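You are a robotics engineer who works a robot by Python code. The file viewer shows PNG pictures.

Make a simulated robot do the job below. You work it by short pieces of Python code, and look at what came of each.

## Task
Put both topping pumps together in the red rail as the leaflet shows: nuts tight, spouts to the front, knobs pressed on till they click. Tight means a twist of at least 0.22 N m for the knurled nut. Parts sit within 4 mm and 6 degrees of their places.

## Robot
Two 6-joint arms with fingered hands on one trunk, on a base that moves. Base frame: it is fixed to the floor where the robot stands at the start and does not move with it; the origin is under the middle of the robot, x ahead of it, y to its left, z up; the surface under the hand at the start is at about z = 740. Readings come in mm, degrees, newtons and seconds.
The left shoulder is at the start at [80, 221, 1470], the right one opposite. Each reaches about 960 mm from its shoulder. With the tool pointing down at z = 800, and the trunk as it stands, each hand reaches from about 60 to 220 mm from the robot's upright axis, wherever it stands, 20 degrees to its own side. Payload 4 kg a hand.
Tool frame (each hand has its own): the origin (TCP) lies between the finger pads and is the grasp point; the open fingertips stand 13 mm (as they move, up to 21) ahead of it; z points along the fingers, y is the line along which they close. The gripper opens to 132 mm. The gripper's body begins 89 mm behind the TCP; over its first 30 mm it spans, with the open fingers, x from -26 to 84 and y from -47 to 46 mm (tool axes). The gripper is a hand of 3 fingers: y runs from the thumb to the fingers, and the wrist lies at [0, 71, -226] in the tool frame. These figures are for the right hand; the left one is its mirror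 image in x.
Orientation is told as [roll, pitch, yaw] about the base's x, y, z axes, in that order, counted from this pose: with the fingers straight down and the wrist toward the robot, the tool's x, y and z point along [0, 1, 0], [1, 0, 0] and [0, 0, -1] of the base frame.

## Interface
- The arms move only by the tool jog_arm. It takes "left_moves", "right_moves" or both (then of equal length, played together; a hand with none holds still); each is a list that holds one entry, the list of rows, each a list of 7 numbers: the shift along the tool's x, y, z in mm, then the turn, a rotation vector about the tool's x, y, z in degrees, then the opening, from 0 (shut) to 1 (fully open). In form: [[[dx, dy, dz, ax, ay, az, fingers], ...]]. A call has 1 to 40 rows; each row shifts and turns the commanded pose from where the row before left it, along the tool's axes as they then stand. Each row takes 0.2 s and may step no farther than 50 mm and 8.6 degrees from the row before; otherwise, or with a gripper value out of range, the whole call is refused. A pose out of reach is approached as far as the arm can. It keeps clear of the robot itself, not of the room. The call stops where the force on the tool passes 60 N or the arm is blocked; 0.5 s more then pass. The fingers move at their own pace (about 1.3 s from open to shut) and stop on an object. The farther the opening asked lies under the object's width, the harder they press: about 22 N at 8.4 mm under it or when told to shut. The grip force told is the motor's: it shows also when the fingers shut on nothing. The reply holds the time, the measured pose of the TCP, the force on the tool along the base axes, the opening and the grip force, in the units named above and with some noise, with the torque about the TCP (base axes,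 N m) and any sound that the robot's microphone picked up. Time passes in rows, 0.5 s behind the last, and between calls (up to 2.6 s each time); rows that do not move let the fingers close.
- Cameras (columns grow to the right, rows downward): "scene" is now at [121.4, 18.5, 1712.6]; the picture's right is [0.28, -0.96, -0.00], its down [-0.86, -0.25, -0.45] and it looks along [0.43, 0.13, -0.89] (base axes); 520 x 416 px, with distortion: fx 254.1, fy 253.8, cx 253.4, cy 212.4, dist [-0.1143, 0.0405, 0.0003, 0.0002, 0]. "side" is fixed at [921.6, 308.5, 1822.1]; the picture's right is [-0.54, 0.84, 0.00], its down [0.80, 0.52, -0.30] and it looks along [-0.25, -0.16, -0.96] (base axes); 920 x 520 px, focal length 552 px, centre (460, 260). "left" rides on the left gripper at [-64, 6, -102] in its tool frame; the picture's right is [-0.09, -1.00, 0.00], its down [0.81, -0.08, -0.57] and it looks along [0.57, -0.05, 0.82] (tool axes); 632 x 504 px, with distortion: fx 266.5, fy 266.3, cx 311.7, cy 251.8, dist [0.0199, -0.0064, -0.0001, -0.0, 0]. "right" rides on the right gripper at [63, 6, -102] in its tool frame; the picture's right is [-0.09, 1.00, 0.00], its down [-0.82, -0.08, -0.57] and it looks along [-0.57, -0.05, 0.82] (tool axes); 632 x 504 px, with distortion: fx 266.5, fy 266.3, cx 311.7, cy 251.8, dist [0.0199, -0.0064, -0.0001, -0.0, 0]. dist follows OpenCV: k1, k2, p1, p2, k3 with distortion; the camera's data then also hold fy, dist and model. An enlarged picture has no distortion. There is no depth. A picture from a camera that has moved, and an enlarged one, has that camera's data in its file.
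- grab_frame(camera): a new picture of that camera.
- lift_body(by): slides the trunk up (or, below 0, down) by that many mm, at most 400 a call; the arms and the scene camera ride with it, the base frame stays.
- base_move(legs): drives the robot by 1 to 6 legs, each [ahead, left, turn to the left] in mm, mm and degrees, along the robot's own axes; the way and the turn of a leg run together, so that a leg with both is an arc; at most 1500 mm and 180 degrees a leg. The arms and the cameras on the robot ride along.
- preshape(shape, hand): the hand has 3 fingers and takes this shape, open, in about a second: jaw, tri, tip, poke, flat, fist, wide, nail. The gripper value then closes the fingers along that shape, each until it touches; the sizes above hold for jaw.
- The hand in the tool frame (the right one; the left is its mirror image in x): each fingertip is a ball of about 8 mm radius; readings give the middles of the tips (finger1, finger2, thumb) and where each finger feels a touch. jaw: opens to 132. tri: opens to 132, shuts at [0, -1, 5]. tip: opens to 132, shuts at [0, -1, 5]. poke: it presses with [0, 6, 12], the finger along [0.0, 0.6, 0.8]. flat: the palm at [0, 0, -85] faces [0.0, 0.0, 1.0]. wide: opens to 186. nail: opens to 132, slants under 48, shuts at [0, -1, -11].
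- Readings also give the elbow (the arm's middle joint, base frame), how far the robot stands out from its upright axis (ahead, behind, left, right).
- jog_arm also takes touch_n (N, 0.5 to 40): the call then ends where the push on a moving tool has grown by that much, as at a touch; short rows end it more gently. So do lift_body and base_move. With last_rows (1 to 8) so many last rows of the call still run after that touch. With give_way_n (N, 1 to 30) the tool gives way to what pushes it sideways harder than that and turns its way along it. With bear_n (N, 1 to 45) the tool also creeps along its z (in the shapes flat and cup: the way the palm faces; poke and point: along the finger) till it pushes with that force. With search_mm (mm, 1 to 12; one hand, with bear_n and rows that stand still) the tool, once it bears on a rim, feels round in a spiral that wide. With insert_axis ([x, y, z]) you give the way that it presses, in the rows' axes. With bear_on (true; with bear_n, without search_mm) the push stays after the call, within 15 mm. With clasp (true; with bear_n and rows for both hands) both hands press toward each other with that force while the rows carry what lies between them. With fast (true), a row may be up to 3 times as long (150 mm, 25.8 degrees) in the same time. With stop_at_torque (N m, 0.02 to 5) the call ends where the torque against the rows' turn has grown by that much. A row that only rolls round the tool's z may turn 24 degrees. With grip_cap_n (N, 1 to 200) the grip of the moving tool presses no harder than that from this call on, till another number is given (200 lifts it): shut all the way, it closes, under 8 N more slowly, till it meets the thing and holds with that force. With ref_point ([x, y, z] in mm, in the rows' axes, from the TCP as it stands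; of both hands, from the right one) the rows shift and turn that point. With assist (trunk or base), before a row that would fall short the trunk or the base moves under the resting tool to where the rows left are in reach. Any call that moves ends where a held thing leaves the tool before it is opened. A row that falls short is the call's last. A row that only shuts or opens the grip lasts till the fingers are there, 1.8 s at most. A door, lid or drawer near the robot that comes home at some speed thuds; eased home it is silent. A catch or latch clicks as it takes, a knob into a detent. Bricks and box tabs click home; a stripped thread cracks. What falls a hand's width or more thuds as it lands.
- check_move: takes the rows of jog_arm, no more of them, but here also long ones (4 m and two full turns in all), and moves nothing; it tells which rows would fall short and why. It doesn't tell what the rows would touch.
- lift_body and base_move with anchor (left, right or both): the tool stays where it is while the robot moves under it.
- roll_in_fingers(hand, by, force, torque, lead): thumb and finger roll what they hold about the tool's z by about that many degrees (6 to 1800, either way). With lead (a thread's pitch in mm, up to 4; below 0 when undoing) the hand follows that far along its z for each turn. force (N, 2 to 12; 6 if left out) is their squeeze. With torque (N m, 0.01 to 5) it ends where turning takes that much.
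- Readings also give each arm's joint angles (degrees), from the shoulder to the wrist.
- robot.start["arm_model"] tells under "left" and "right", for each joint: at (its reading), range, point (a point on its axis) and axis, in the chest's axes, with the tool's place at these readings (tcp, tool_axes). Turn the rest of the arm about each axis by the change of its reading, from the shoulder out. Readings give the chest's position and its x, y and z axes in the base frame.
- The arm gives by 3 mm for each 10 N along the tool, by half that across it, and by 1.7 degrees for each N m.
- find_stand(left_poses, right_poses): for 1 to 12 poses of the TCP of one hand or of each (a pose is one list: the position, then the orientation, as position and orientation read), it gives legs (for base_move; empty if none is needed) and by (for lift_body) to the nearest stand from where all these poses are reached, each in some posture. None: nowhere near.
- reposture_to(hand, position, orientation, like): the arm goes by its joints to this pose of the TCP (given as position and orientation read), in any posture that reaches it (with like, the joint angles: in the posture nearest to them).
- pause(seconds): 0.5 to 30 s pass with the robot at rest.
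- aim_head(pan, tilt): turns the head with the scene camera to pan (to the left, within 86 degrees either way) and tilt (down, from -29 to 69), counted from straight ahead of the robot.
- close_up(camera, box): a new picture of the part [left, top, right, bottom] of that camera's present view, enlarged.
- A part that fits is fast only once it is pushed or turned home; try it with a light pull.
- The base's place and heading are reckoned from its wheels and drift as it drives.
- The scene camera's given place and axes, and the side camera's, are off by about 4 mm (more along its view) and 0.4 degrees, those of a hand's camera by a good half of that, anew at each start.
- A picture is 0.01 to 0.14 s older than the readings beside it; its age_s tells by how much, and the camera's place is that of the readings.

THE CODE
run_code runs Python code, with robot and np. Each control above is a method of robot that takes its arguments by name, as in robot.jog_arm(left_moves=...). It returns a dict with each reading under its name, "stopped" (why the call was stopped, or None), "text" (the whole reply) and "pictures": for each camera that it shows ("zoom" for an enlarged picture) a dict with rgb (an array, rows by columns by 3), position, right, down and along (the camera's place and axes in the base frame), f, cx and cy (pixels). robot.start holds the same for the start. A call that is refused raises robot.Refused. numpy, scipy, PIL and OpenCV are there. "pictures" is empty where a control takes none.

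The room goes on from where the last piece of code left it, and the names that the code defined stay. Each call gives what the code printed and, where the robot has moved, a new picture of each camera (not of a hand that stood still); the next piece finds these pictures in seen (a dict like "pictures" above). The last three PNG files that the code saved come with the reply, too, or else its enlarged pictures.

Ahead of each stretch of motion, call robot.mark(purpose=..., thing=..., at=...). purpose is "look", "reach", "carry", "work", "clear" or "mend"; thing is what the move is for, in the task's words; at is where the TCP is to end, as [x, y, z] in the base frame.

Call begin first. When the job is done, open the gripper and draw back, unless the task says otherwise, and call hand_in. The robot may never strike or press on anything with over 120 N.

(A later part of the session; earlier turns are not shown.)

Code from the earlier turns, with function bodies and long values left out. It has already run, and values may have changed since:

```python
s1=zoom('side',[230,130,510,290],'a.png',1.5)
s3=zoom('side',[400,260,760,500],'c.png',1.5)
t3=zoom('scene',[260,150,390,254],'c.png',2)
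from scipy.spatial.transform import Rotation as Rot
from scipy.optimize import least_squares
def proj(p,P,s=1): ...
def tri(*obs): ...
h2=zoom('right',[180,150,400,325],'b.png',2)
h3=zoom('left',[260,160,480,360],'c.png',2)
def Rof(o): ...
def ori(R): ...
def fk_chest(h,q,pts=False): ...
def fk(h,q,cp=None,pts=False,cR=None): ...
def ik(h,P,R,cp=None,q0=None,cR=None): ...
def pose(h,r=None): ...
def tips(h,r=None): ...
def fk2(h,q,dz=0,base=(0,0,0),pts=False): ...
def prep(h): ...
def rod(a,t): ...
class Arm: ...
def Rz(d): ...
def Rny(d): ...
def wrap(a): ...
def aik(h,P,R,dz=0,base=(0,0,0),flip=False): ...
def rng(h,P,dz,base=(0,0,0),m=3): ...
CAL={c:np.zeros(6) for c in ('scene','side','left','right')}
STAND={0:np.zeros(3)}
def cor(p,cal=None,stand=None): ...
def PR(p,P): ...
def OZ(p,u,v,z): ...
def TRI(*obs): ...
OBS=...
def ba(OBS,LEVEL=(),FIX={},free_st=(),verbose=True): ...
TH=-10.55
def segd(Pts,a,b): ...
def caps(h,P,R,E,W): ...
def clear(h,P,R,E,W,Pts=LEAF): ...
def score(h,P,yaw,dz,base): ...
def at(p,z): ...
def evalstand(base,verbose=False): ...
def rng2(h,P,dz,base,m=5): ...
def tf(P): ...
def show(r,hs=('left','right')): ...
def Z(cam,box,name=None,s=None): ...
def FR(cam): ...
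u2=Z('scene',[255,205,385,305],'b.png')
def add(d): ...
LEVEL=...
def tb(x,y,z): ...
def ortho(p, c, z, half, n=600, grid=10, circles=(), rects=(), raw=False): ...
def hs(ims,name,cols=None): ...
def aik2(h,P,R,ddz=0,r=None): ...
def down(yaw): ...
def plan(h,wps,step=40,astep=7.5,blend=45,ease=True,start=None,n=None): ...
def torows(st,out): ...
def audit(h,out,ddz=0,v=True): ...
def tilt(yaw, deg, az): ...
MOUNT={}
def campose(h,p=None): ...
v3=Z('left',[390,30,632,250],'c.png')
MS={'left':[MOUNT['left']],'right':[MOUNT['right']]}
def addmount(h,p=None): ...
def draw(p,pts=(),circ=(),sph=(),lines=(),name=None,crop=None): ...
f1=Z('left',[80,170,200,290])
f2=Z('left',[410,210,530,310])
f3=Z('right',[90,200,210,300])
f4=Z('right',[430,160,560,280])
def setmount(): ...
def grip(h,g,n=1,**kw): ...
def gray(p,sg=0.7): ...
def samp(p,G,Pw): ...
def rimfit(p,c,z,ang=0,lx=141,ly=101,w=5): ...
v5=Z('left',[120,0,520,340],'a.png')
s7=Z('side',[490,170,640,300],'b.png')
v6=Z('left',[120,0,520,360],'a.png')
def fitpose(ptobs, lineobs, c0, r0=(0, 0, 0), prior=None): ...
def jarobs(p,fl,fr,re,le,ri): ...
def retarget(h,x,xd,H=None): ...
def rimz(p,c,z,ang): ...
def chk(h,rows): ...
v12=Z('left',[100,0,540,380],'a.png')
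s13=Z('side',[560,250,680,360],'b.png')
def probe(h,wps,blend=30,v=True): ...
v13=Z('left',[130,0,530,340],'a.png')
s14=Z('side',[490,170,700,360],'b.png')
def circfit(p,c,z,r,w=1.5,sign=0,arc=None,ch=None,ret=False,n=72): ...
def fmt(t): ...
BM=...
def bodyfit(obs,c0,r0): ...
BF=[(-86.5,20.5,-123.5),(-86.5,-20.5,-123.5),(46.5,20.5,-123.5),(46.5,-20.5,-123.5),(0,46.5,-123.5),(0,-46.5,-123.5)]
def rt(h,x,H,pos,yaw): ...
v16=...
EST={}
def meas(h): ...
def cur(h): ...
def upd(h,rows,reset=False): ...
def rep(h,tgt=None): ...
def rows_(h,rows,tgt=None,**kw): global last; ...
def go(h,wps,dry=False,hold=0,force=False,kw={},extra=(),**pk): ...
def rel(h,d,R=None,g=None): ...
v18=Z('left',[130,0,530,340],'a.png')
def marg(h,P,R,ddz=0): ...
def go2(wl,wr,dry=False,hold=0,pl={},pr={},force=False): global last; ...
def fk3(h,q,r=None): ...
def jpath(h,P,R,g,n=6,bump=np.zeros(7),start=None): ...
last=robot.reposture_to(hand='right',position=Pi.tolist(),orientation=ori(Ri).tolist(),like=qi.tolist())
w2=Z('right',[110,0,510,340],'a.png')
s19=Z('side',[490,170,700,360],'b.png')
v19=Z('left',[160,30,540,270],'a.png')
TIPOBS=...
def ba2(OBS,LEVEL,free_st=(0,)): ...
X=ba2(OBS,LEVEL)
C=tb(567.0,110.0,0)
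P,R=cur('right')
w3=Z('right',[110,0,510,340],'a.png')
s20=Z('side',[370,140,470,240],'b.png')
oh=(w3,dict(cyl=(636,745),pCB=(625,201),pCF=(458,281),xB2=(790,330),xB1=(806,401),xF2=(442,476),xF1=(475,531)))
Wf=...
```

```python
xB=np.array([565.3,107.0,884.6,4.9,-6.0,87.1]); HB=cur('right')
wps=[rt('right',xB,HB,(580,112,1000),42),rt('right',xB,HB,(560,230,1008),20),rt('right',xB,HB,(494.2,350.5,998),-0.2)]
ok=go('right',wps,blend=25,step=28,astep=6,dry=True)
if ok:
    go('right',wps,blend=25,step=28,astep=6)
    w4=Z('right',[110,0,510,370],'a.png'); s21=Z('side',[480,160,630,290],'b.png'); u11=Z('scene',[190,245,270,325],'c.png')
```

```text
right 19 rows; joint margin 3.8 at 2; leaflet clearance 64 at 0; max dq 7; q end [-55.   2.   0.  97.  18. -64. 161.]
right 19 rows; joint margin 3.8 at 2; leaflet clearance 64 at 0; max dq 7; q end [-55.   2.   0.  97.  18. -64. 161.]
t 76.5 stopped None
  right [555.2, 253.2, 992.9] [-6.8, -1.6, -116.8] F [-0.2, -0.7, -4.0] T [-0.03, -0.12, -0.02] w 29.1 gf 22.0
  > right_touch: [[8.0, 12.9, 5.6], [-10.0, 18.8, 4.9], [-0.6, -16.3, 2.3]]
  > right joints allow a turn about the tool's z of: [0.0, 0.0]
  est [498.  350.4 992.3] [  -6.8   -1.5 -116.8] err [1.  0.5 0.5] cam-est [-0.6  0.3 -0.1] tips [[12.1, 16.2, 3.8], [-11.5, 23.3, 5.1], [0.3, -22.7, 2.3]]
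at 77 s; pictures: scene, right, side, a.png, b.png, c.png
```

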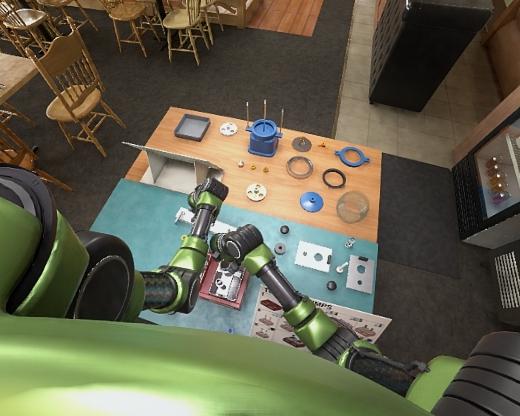

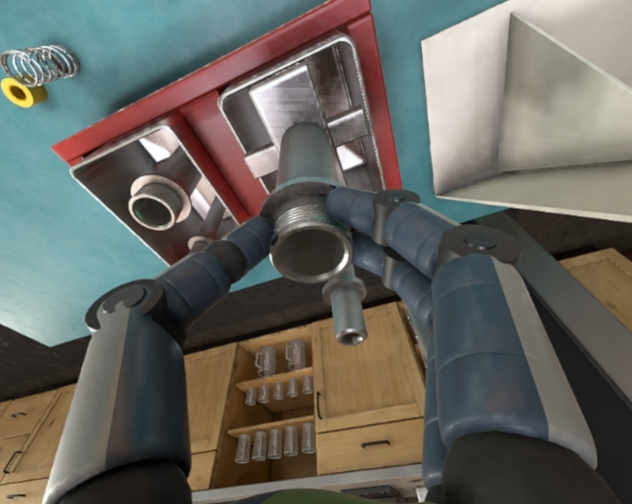

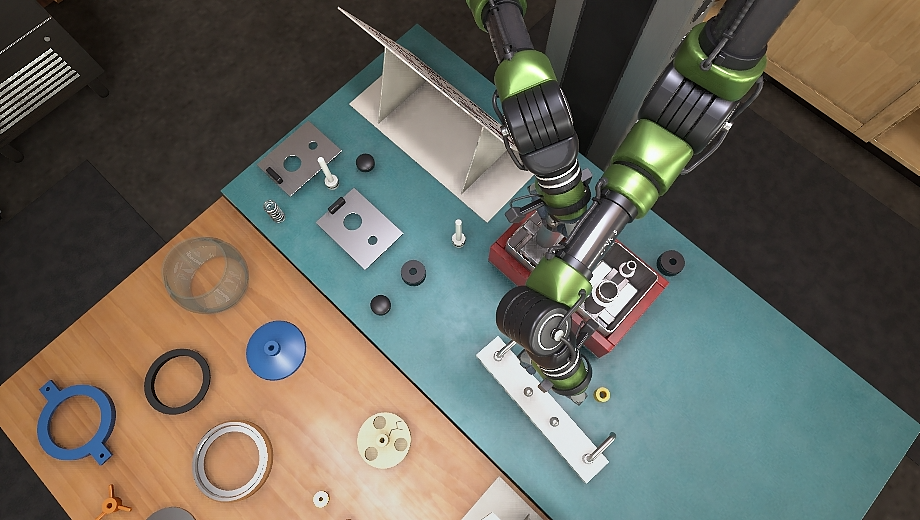

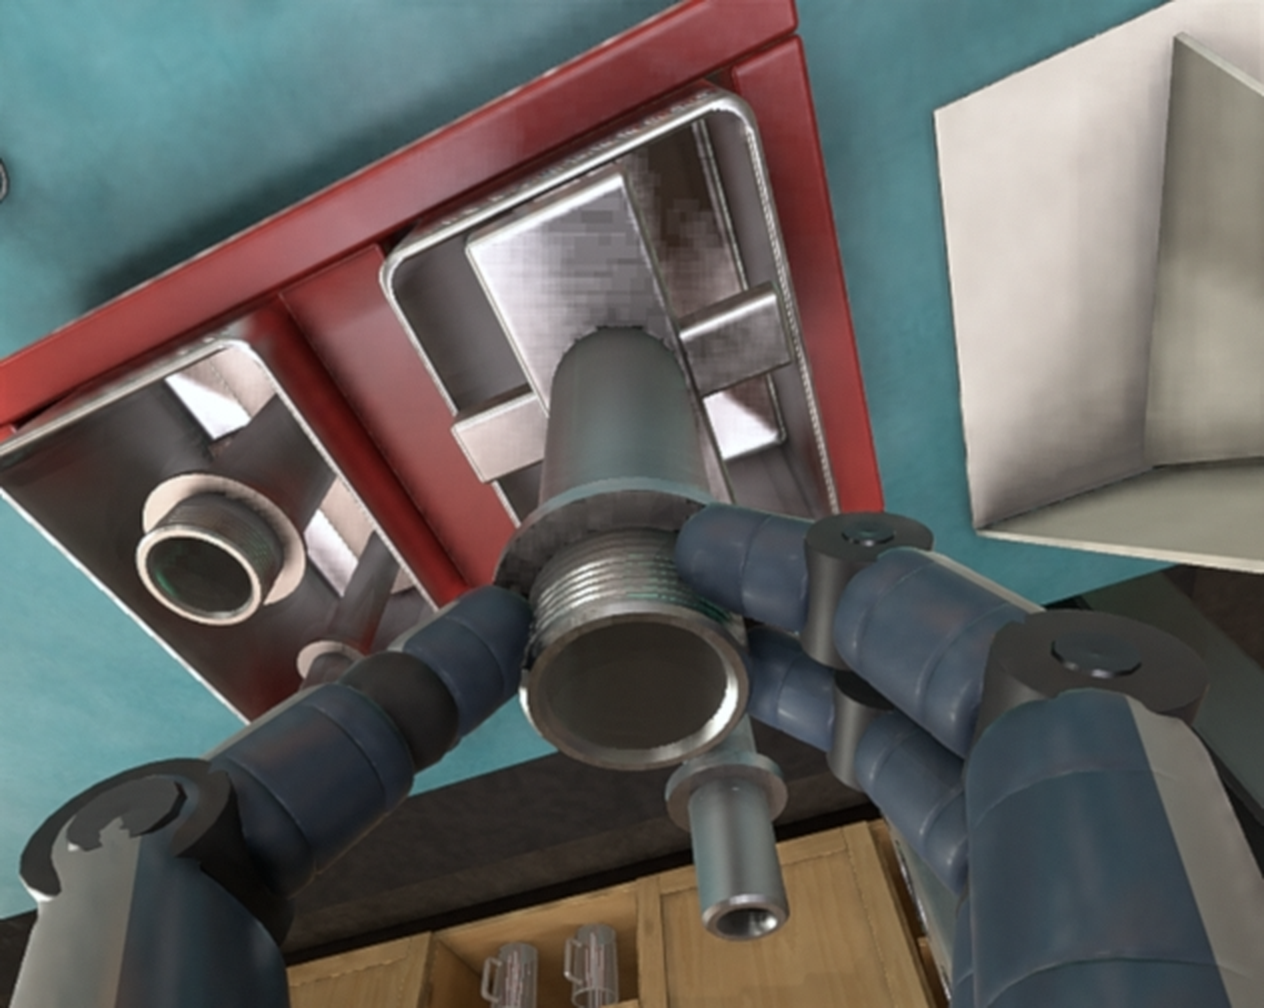

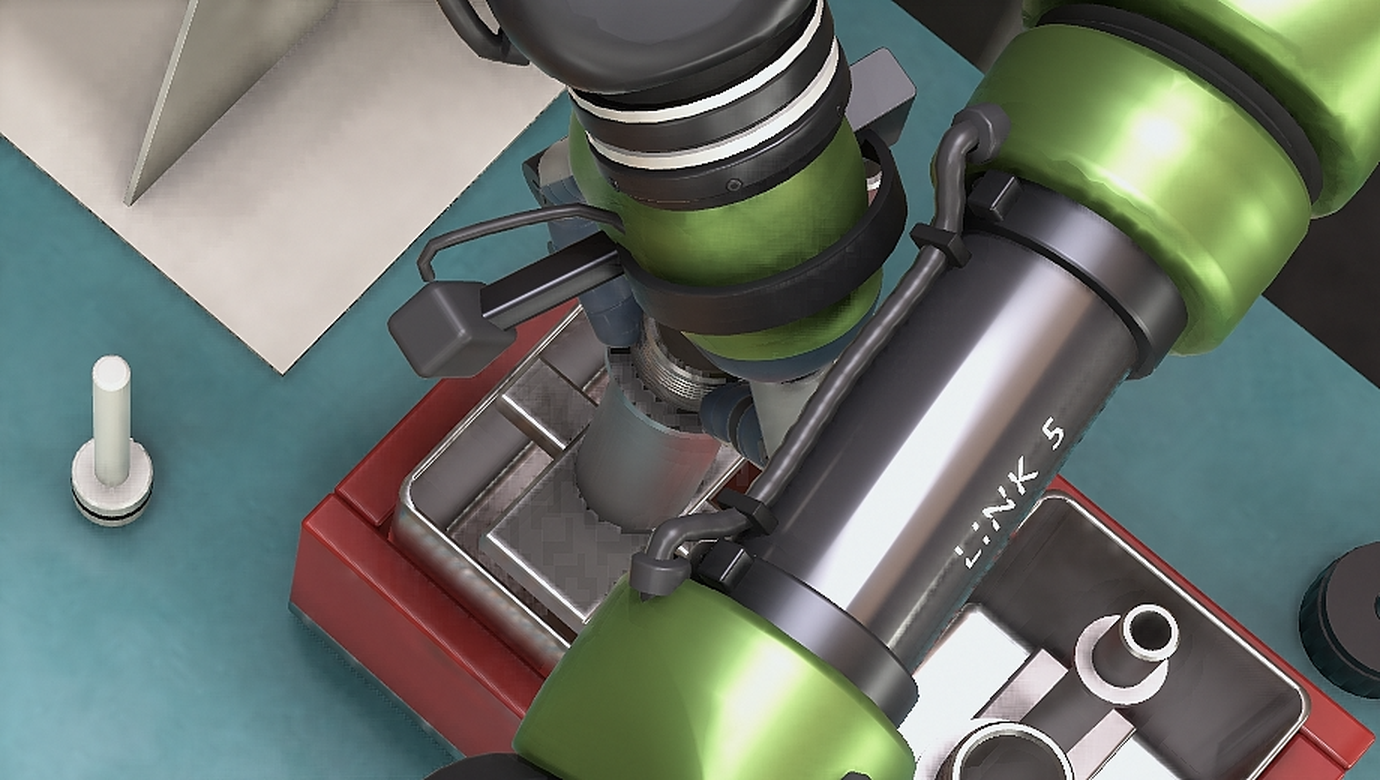

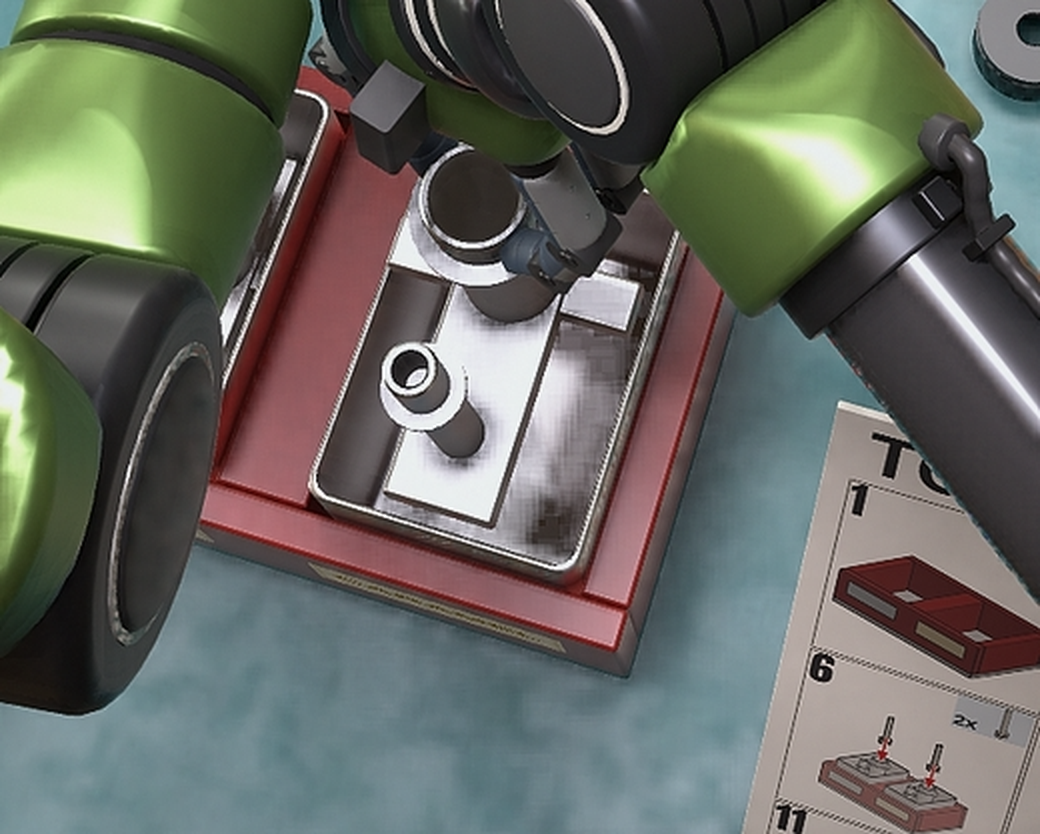

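```python
oh=(w4,dict(cyl=(635,684),tube=(744,916),pCB=(621,174),pCF=(468,250),xB2=(774,293),xB1=(790,360),xF2=(454,429),xF1=(483,481)))
x3,Wf=bodyfit([oh],(494,350,998),(0,0,0)); print('foot centre',Wf([-20,0,-123.5]))
print('jar by hand cam',rimfit(w4,(474,350.5),863.3,0,140.4,100.5,w=4))
ds=dict(pCF=(585,619),pCB=(488,533),xB2=(501,394),xB1=(537,358)); du=dict(cyl=(471,196),tube=(410,369),pTB=(491,522),pTF=(389,490),xB2=(640,285),xB1=(627,330),xF1=(388,265))
x3,Wf=bodyfit([oh,(s21,ds),(u11,du)],(494,350,998),(0,0,0)); print(Wf(BF),'foot centre',Wf([-20,0,-123.5]))
for p,d in ((s21,ds),(u11,du)):
    print(p['cam'],np.mean([tf(OZ(p,u,v,Wf(BM[n])[0,2]))[:2]-np.array(BM[n][:2])-[20,0] for n,(u,v) in d.items() if n[0] in 'px'],0),rimfit(p,(474,350.5),863.3,0,140.4,100.5,w=3))
print('left neck',tf(TRI((w4,198,577),(s19,746,493))[0]), tf(OZ(s19,839,391,893)))
```

```text
pose [493.  351.6 998.2  -0.3  -1.1  -0.1] euler [-0.3 -1.1 -0.1] rms 0.25
foot centre [[475.3 351.1 874.3]]
jar by hand cam (array([473.3, 350.1]), np.float64(-0.3), np.float64(140.4), np.float64(101.0), 35)
pose [492.1 352.6 998.9  -0.8  -1.8   0.2] euler [-0.8 -1.8  0.3] rms 0.53
[[409.3 370.9 872.5]
 [409.5 329.9 873.1]
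 [542.3 371.5 876.6]
 [542.4 330.5 877.2]
 [495.7 397.3 874.7]
 [496.1 304.3 876.1]] foot centre [[475.9 350.7 874.8]]
side [475.3 351. ] (array([473.8, 351.5]), np.float64(-0.35), np.float64(140.4), np.float64(103.4), 26)
scene [476.3 350.8] (array([472.6, 350.3]), np.float64(-0.45), np.float64(137.4), np.float64(100.6), 45)
left neck [494.  493.4 885.9] [433.7 494.1 893. ]
at 77 s; pictures: none, as the robot has not moved
```

```python
x2=np.array([492.6,352.0,998.6,-0.6,-1.5,0.05])
go('right',[retarget('right',x2,[493.8,350.3,992,0,0,-0.25],cur('right'))],hold=1)
w5=Z('right',[110,0,510,370]); s22=Z('side',[480,160,630,290])
x3,Wf=bodyfit([(w5,oh[1])],(494,350,992),(0,0,0)); fc=Wf([-20,0,-123.5])[0]; jc=rimfit(w5,(474,350.5),863.3,0,140.4,100.5,w=4)
d=jc[0]-fc[:2]; print(fc,jc,d)
hs([draw(w5,pts=[tb(*Wf(BM[n])[0]) for n in oh[1]],crop=(300,0,1000,700)),draw(s22,crop=(200,80,900,780))],'a.png')
```

```text
right 1 rows; joint margin 11.8 at 0; leaflet clearance 93 at 0; max dq 2; q end [-54.   2.   0.  96.  20. -63. 160.]
t 77.2 stopped None
  right [556.6, 252.3, 987.4] [-8.3, -1.4, -117.2] F [0.2, 0.5, -3.6] T [0.0, -0.06, 0.02] w 28.0 gf 22.1
  > right_touch: [[8.2, 13.3, 5.9], [-10.1, 18.3, 4.8], [-1.1, -16.7, 2.5]]
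  > right joints allow a turn about the tool's z of: [10.0, -60.0]
  est [499.4 349.1 985.8] [  -8.4   -1.3 -117.1] err [0.4 0.4 0.3] cam-est [ 0.3  1.  -0.4] tips [[12.1, 16.2, 3.8], [-11.5, 23.3, 5.1], [0.3, -22.7, 2.3]]
pose [495.5 351.1 991.6   0.4   0.2  -0.7] euler [ 0.4  0.2 -0.7] rms 0.25
[475.  352.2 868.2] (array([474.4, 351.5]), np.float64(-0.49), np.float64(140.4), np.float64(101.3), 34) [-0.6 -0.7]
at 77 s; pictures: scene, right, side, a.png
```

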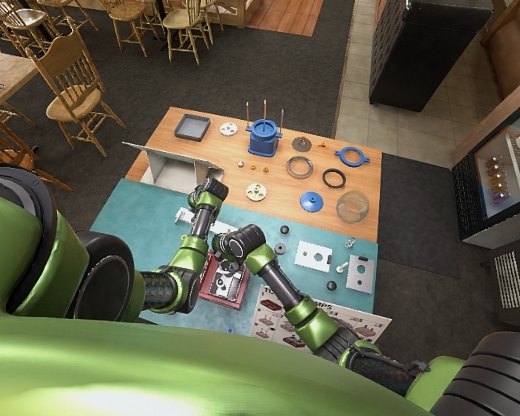

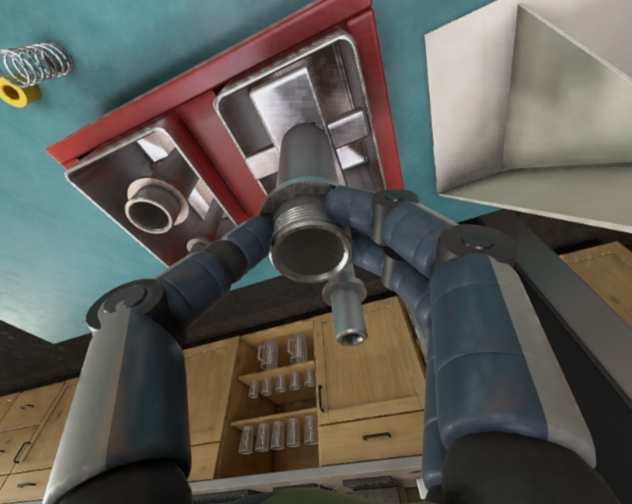

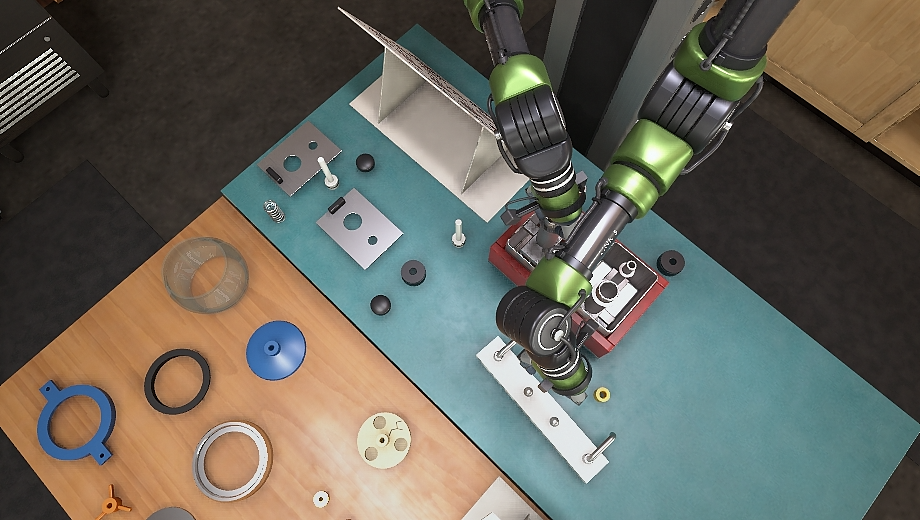

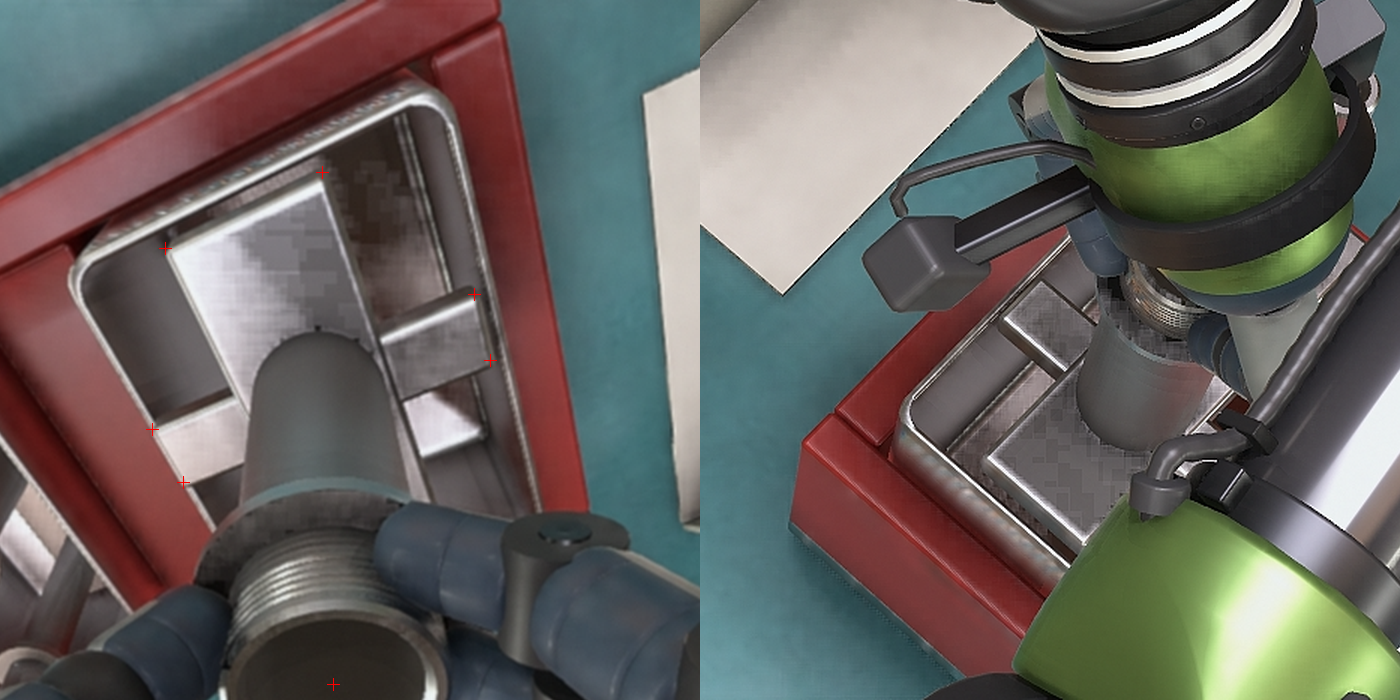

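```python
go('right',[rel('right',(0.2,-0.5,-1.5)),rel('right',(0.2,-0.5,-115))],step=12,blend=.5,kw=dict(touch_n=4))
w6=Z('right',[110,0,510,370],'a.png')
```

```text
right 12 rows; joint margin 12.2 at 0; leaflet clearance 60 at 11; max dq 2; q end [-54.   5.   0.  73.  26. -45. 150.]
t 82.4 stopped stopped in row 12 (right hand): the force on the tool changed by as much as was asked; the commanded pose now lies on the row's line, as far along as the tool got
  right [555.0, 251.3, 879.5] [-8.3, -1.4, -117.2] F [-0.3, 0.2, -2.8] T [-0.03, -0.11, 0.0] w 28.1 gf 22.4
  > right_touch: [[9.6, 12.4, 8.1], [-10.0, 17.9, 4.9], [-1.6, -16.8, 3.7]]
  > right joints allow a turn about the tool's z of: [10.0, -120.0]
  > stopped in row 12 (right hand): the force on the tool changed by as much as was asked; the commanded pose now lies on the row's line, as far along as the tool got
  est [499.3 348.6 879.5] [  -8.3   -1.3 -117.2] err [-0.3 -0.   8.7] cam-est [-0.3 -0.1  0. ] tips [[12.1, 16.2, 3.8], [-11.5, 23.3, 5.1], [0.1, -22.9, 3.1]]
at 82 s; pictures: scene, right, side, a.png
```

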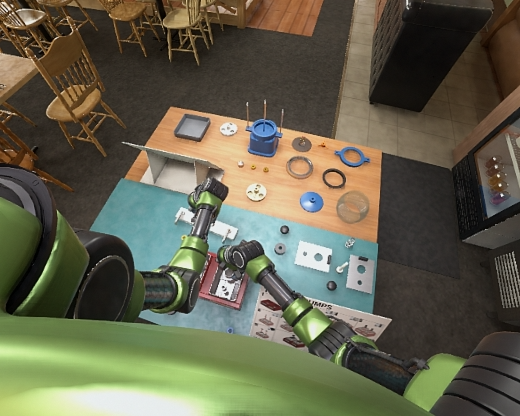

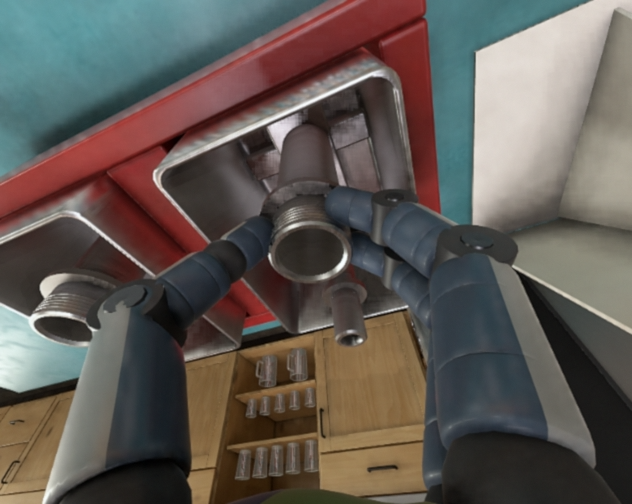

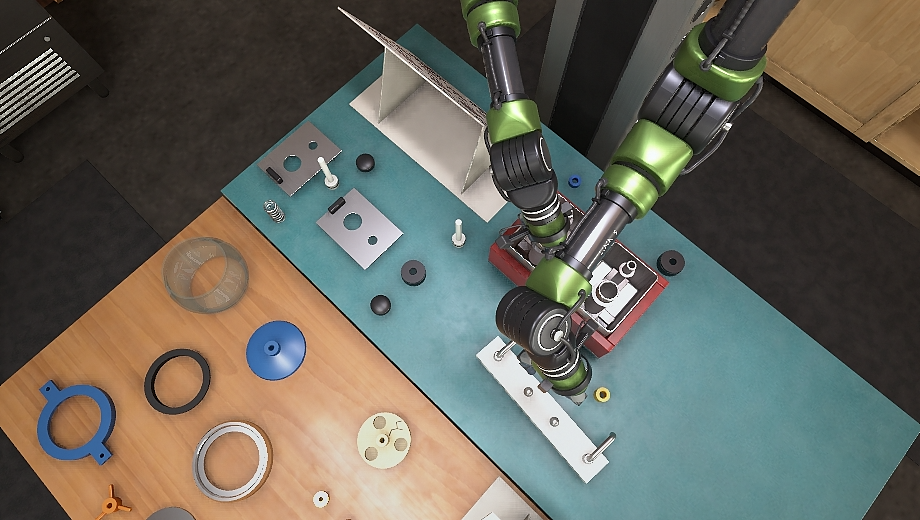

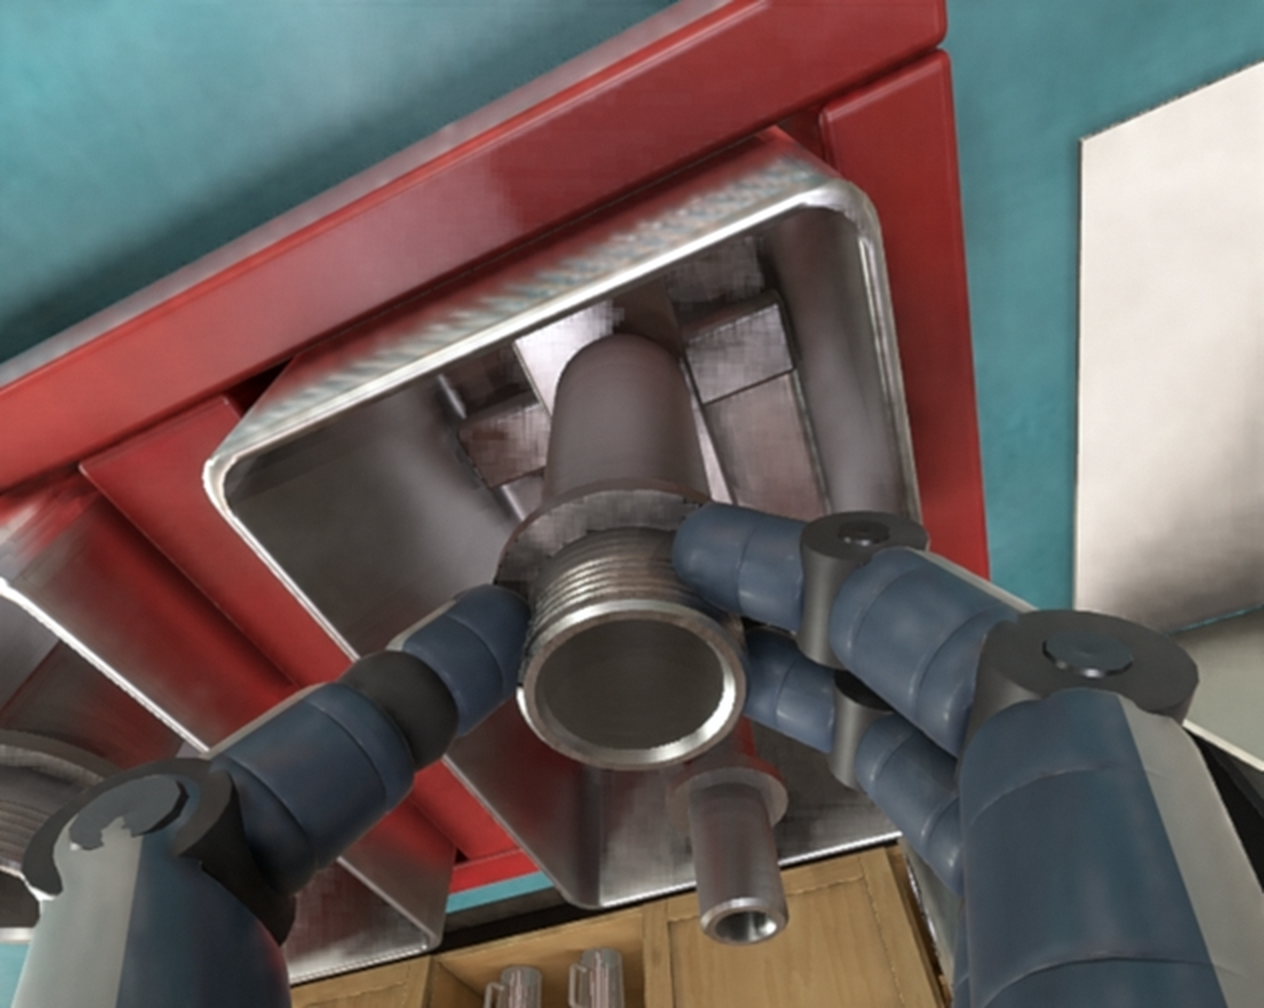

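```python
go('right',[rel('right',(0,0,-1.2))],extra=[[0,0,0,0,0,0,0.42]])
spL=TRI((s3,700,371),(h3,621,808),(v19,787,285),(v16,913,651)); print('springL',tf(spL[0]),spL[1])
spR=TRI((t3,763,360),(h2,1120,620),(s1,204,372),(u2,798,256)); print('springR',tf(spR[0]),spR[1])
print('ball r',[32.5/2/v19['f']*np.dot(X[n]-cor(v19)['position'],cor(v19)['along']) for n in ('ballR','ballL')], tf(TRI((v19,489,640),(s3,522,428),(v3,798,669))[0]),tf(TRI((v19,735,689),(s3,606,525),(v3,1128,718))[0]))
def ranges(h,P,ddz,m=4):
    ok=[y for y in range(-190,200,5) if (lambda a:a[0]>=m and a[1]>12)(marg(h,tb(*P),down(TH+y),ddz))]
    out=[]
    for y in ok:
        if out and y-out[-1][1]==5: out[-1][1]=y
        else: out.append([y,y])
    return str(out).replace(' ','')
K={'ballL':('left',(713,578,779)),'cL915':('left',(494,494,915)),'cR915':('left',(494,350,915)),'cR915r':('right',(494,350,915)),'cL945':('left',(494,494,945)),'cR995r':('right',(494,350,995)),'cL995r':('right',(494,494,995)),'cL995':('left',(494,494,995)),
'springL':('left',(617,564,795)),'springR':('right',(789,-105,795)),'pistR':('right',(660,-80,845)),'pistL':('right',(571,206,845)),'pistLl':('left',(571,206,845))}
for k,(h,P) in K.items(): print(k,h,' | '.join('%d: %s'%(d,ranges(h,P,d)) for d in (-40,-70,-100)))
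```

```text
right 1 rows; joint margin 20.4 at 0; leaflet clearance 66 at 0; max dq 0; q end [-54.   4.   0.  75.  25. -46. 152.]
t 83.9 stopped None
  right [555.7, 250.4, 878.2] [-8.5, -1.2, -117.1] F [0.3, 0.0, 0.8] T [0.01, -0.01, 0.04] w 55.7 gf 0.0
  > right joints allow a turn about the tool's z of: [10.0, -120.0]
  est [499.6 348.5 878.1] [  -8.4   -1.2 -117.2] err [ 0.3 -0.1 -0.2] cam-est [ 0.4  0.3 -0.8] tips [[12.2, 37.1, 4.9], [-12.2, 35.3, 5.3], [-0.1, -35.4, 3.8]]
springL [617.1 559.7 799.3] [0.8, 0.6, 0.5, 0.9]
springR [ 790.2 -107.4  801.7] [1.4, 0.2, 0.7, 1.3]
ball r [np.float64(8.827228801417652), np.float64(9.112503646266639)] [705.5 509.1 772.6] [713.2 578.8 772.3]
ballL left -40: [[-190,-165],[-150,-75],[120,195]] | -70: [[-190,-165],[-150,-45],[90,195]] | -100: [[-190,-165],[-150,-10],[55,195]]
cL915 left -40: [[-190,-165],[-150,-50],[100,195]] | -70: [[-190,-165],[-145,-55],[105,195]] | -100: [[-190,-165],[-145,-65],[110,195]]
cR915 left -40: [[-185,-85],[60,160],[175,195]] | -70: [[-185,-95],[70,160],[175,195]] | -100: [[-185,-100],[75,160],[175,195]]
cR915r right -40: [[-190,-130],[-110,0],[125,195]] | -70: [[-190,-130],[-110,-10],[130,195]] | -100: [[-190,-130],[-105,-15],[140,195]]
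cL945 left -40: [[-190,-165],[-145,-55],[105,195]] | -70: [[-190,-165],[-145,-65],[110,195]] | -100: [[-190,-165],[-145,-70],[120,195]]
cR995r right -40: [[-190,-130],[-105,-20],[145,195]] | -70: [[-190,-130],[-105,-25],[150,195]] | -100: [[-190,-130],[-105,-35],[155,195]]
cL995r right -40: [[-190,-125],[-100,15],[120,195]] | -70: [[-190,-125],[-100,0],[135,195]] | -100: [[-190,-125],[-100,-10],[145,195]]
cL995 left -40: [[-190,-165],[-145,-70],[115,195]] | -70: [[-190,-165],[-145,-75],[125,195]] | -100: [[-190,-165],[-145,-80],[130,195]]
springL left -40: [[-190,-160],[-145,195]] | -70: [[-190,-160],[-145,0],[55,195]] | -100: [[-190,-165],[-145,-20],[75,195]]
springR right -40: [[-180,-125],[110,165],[180,195]] | -70: [[-180,-100],[85,165],[180,195]] | -100: [[-180,-75],[60,165],[180,195]]
pistR right -40: [[-175,-45],[35,165],[185,195]] | -70: [[-175,-60],[50,165],[185,195]] | -100: [[-175,-70],[60,165],[185,195]]
pistL right -40: [[-190,-150],[-130,0],[80,195]] | -70: [[-190,-150],[-130,-15],[95,195]] | -100: [[-190,-150],[-130,-25],[105,195]]
pistLl left -40: [[-190,-80],[15,140],[155,195]] | -70: [[-190,-95],[25,135],[155,195]] | -100: [[-190,-100],[35,135],[155,195]]
at 84 s; pictures: scene, right, side
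```

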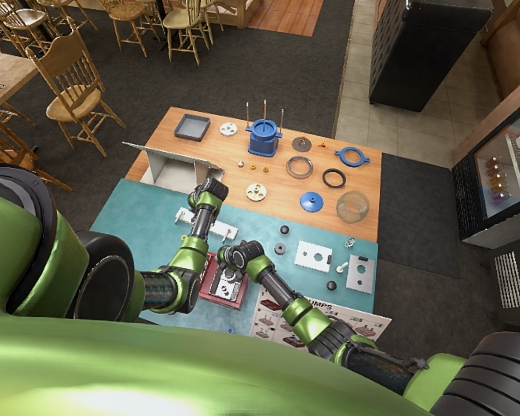

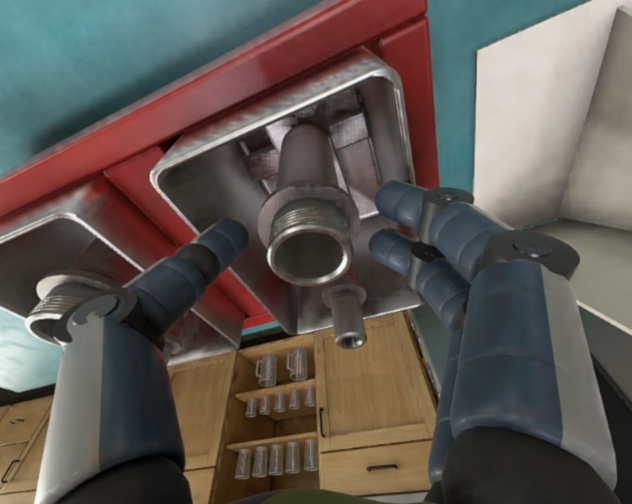

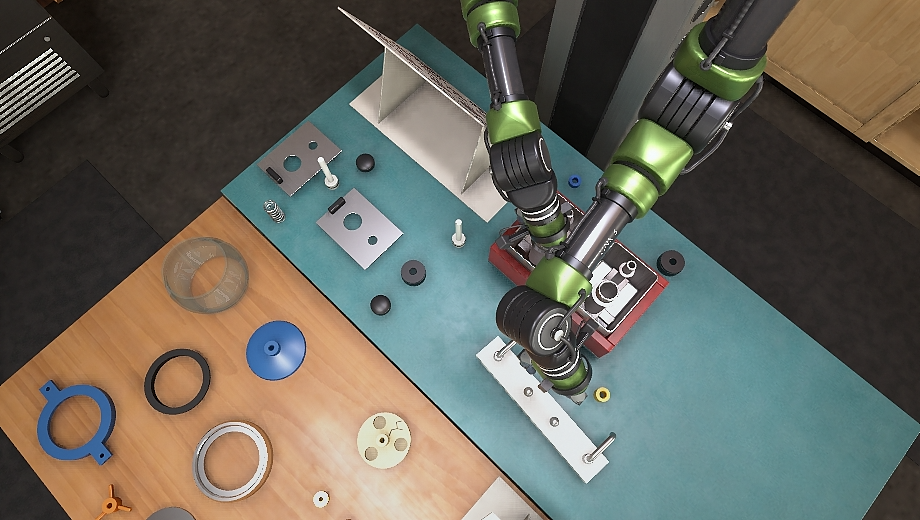

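```python
def lift(by):
    global last
    last=robot.lift_body(by=by); show(last)
    for h in('left','right'):
        P,R=EST[h]; Pm,Rm=meas(h); EST[h]=((P+[0,0,by])*.3+Pm*.7,Rm); print(h,tf(EST[h][0]),tf(Pm-P))
P,R=cur('right')
bR=tb(705.5,509.1,772.5); bL=tb(713.2,578.6,772.5)
wr=[(at(P,935),down(TH-100),0.42),(tb(660,130,950),down(TH-100),0.4),(tb(790,-107,918),down(TH-100),0.36)]
wl=[(at(bR,895),down(TH-100),0.26)]
robot.mark(purpose='reach',thing='ball',at=at(bR,780).tolist())
go2(wl,wr)
lift(-80)
v20=Z('left',[230,130,400,290],'a.png'); s23=Z('side',[490,170,700,360],'b.png'); w7=Z('right',[200,100,420,300],'c.png')
```

```text
left 17 rows; joint margin 34.6 at 16; leaflet clearance 216 at 0; max dq 0; q end [  6.   7.   0.  74. -40. -73. -96.]
right 17 rows; joint margin 15.9 at 16; leaflet clearance 61 at 3; max dq 8; q end [ 15.  24.   0.  54.  40. -84.  78.]
t 88.0 stopped None
  left [788.6, 371.4, 894.2] [-0.2, -0.2, -110.6] F [-0.3, 0.1, 1.1] T [0.01, 0.02, 0.03] w 33.4 gf 0.0
  > left joints allow a turn about the tool's z of: [60.0, -290.0]
  > right joints allow a turn about the tool's z of: [80.0, -60.0]
  est [705.9 509.3 894.7] [  -0.1   -0.1 -110.6] err [ 0.4  0.2 -0.3] cam-est [ 0.3  0.5 -0.9] tips [[-12.1, 25.7, 5.3], [11.7, 25.5, 6.0], [-0.3, -27.1, 3.9]]
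t 88.0 stopped None
  right [757.7, -251.7, 918.5] [-0.1, 0.2, -110.4] F [-0.2, -0.4, -0.2] T [0.02, 0.03, 0.01] w 47.6 gf 0.1
  > left joints allow a turn about the tool's z of: [60.0, -290.0]
  > right joints allow a turn about the tool's z of: [80.0, -60.0]
  est [ 790.7 -107.6  918.2] [  -0.1    0.1 -110.5] err [ 0.7 -0.6  0.2] cam-est [ 0.3  0.6 -0.1] tips [[12.1, 32.6, 4.8], [-12.7, 31.6, 5.1], [-0.3, -32.6, 3.4]]
t 89.6 stopped None
  left [785.6, 370.7, 815.7] [-0.2, -0.3, -110.5] F [0.7, 0.6, -0.3] T [0.0, 0.0, 0.01] w 33.4 gf 0.0
  right [758.2, -252.0, 838.0] [0.0, 0.2, -110.4] F [0.5, 0.4, 0.3] T [-0.02, 0.0, 0.0] w 47.5 gf 0.1
left [705.1 508.6 815.1] [ -1.1  -0.9 -79.4]
right [ 790.5 -108.   838.3] [ -0.3  -0.6 -79.9]
at 90 s; pictures: scene, right, left, side, a.png, b.png, c.png
```

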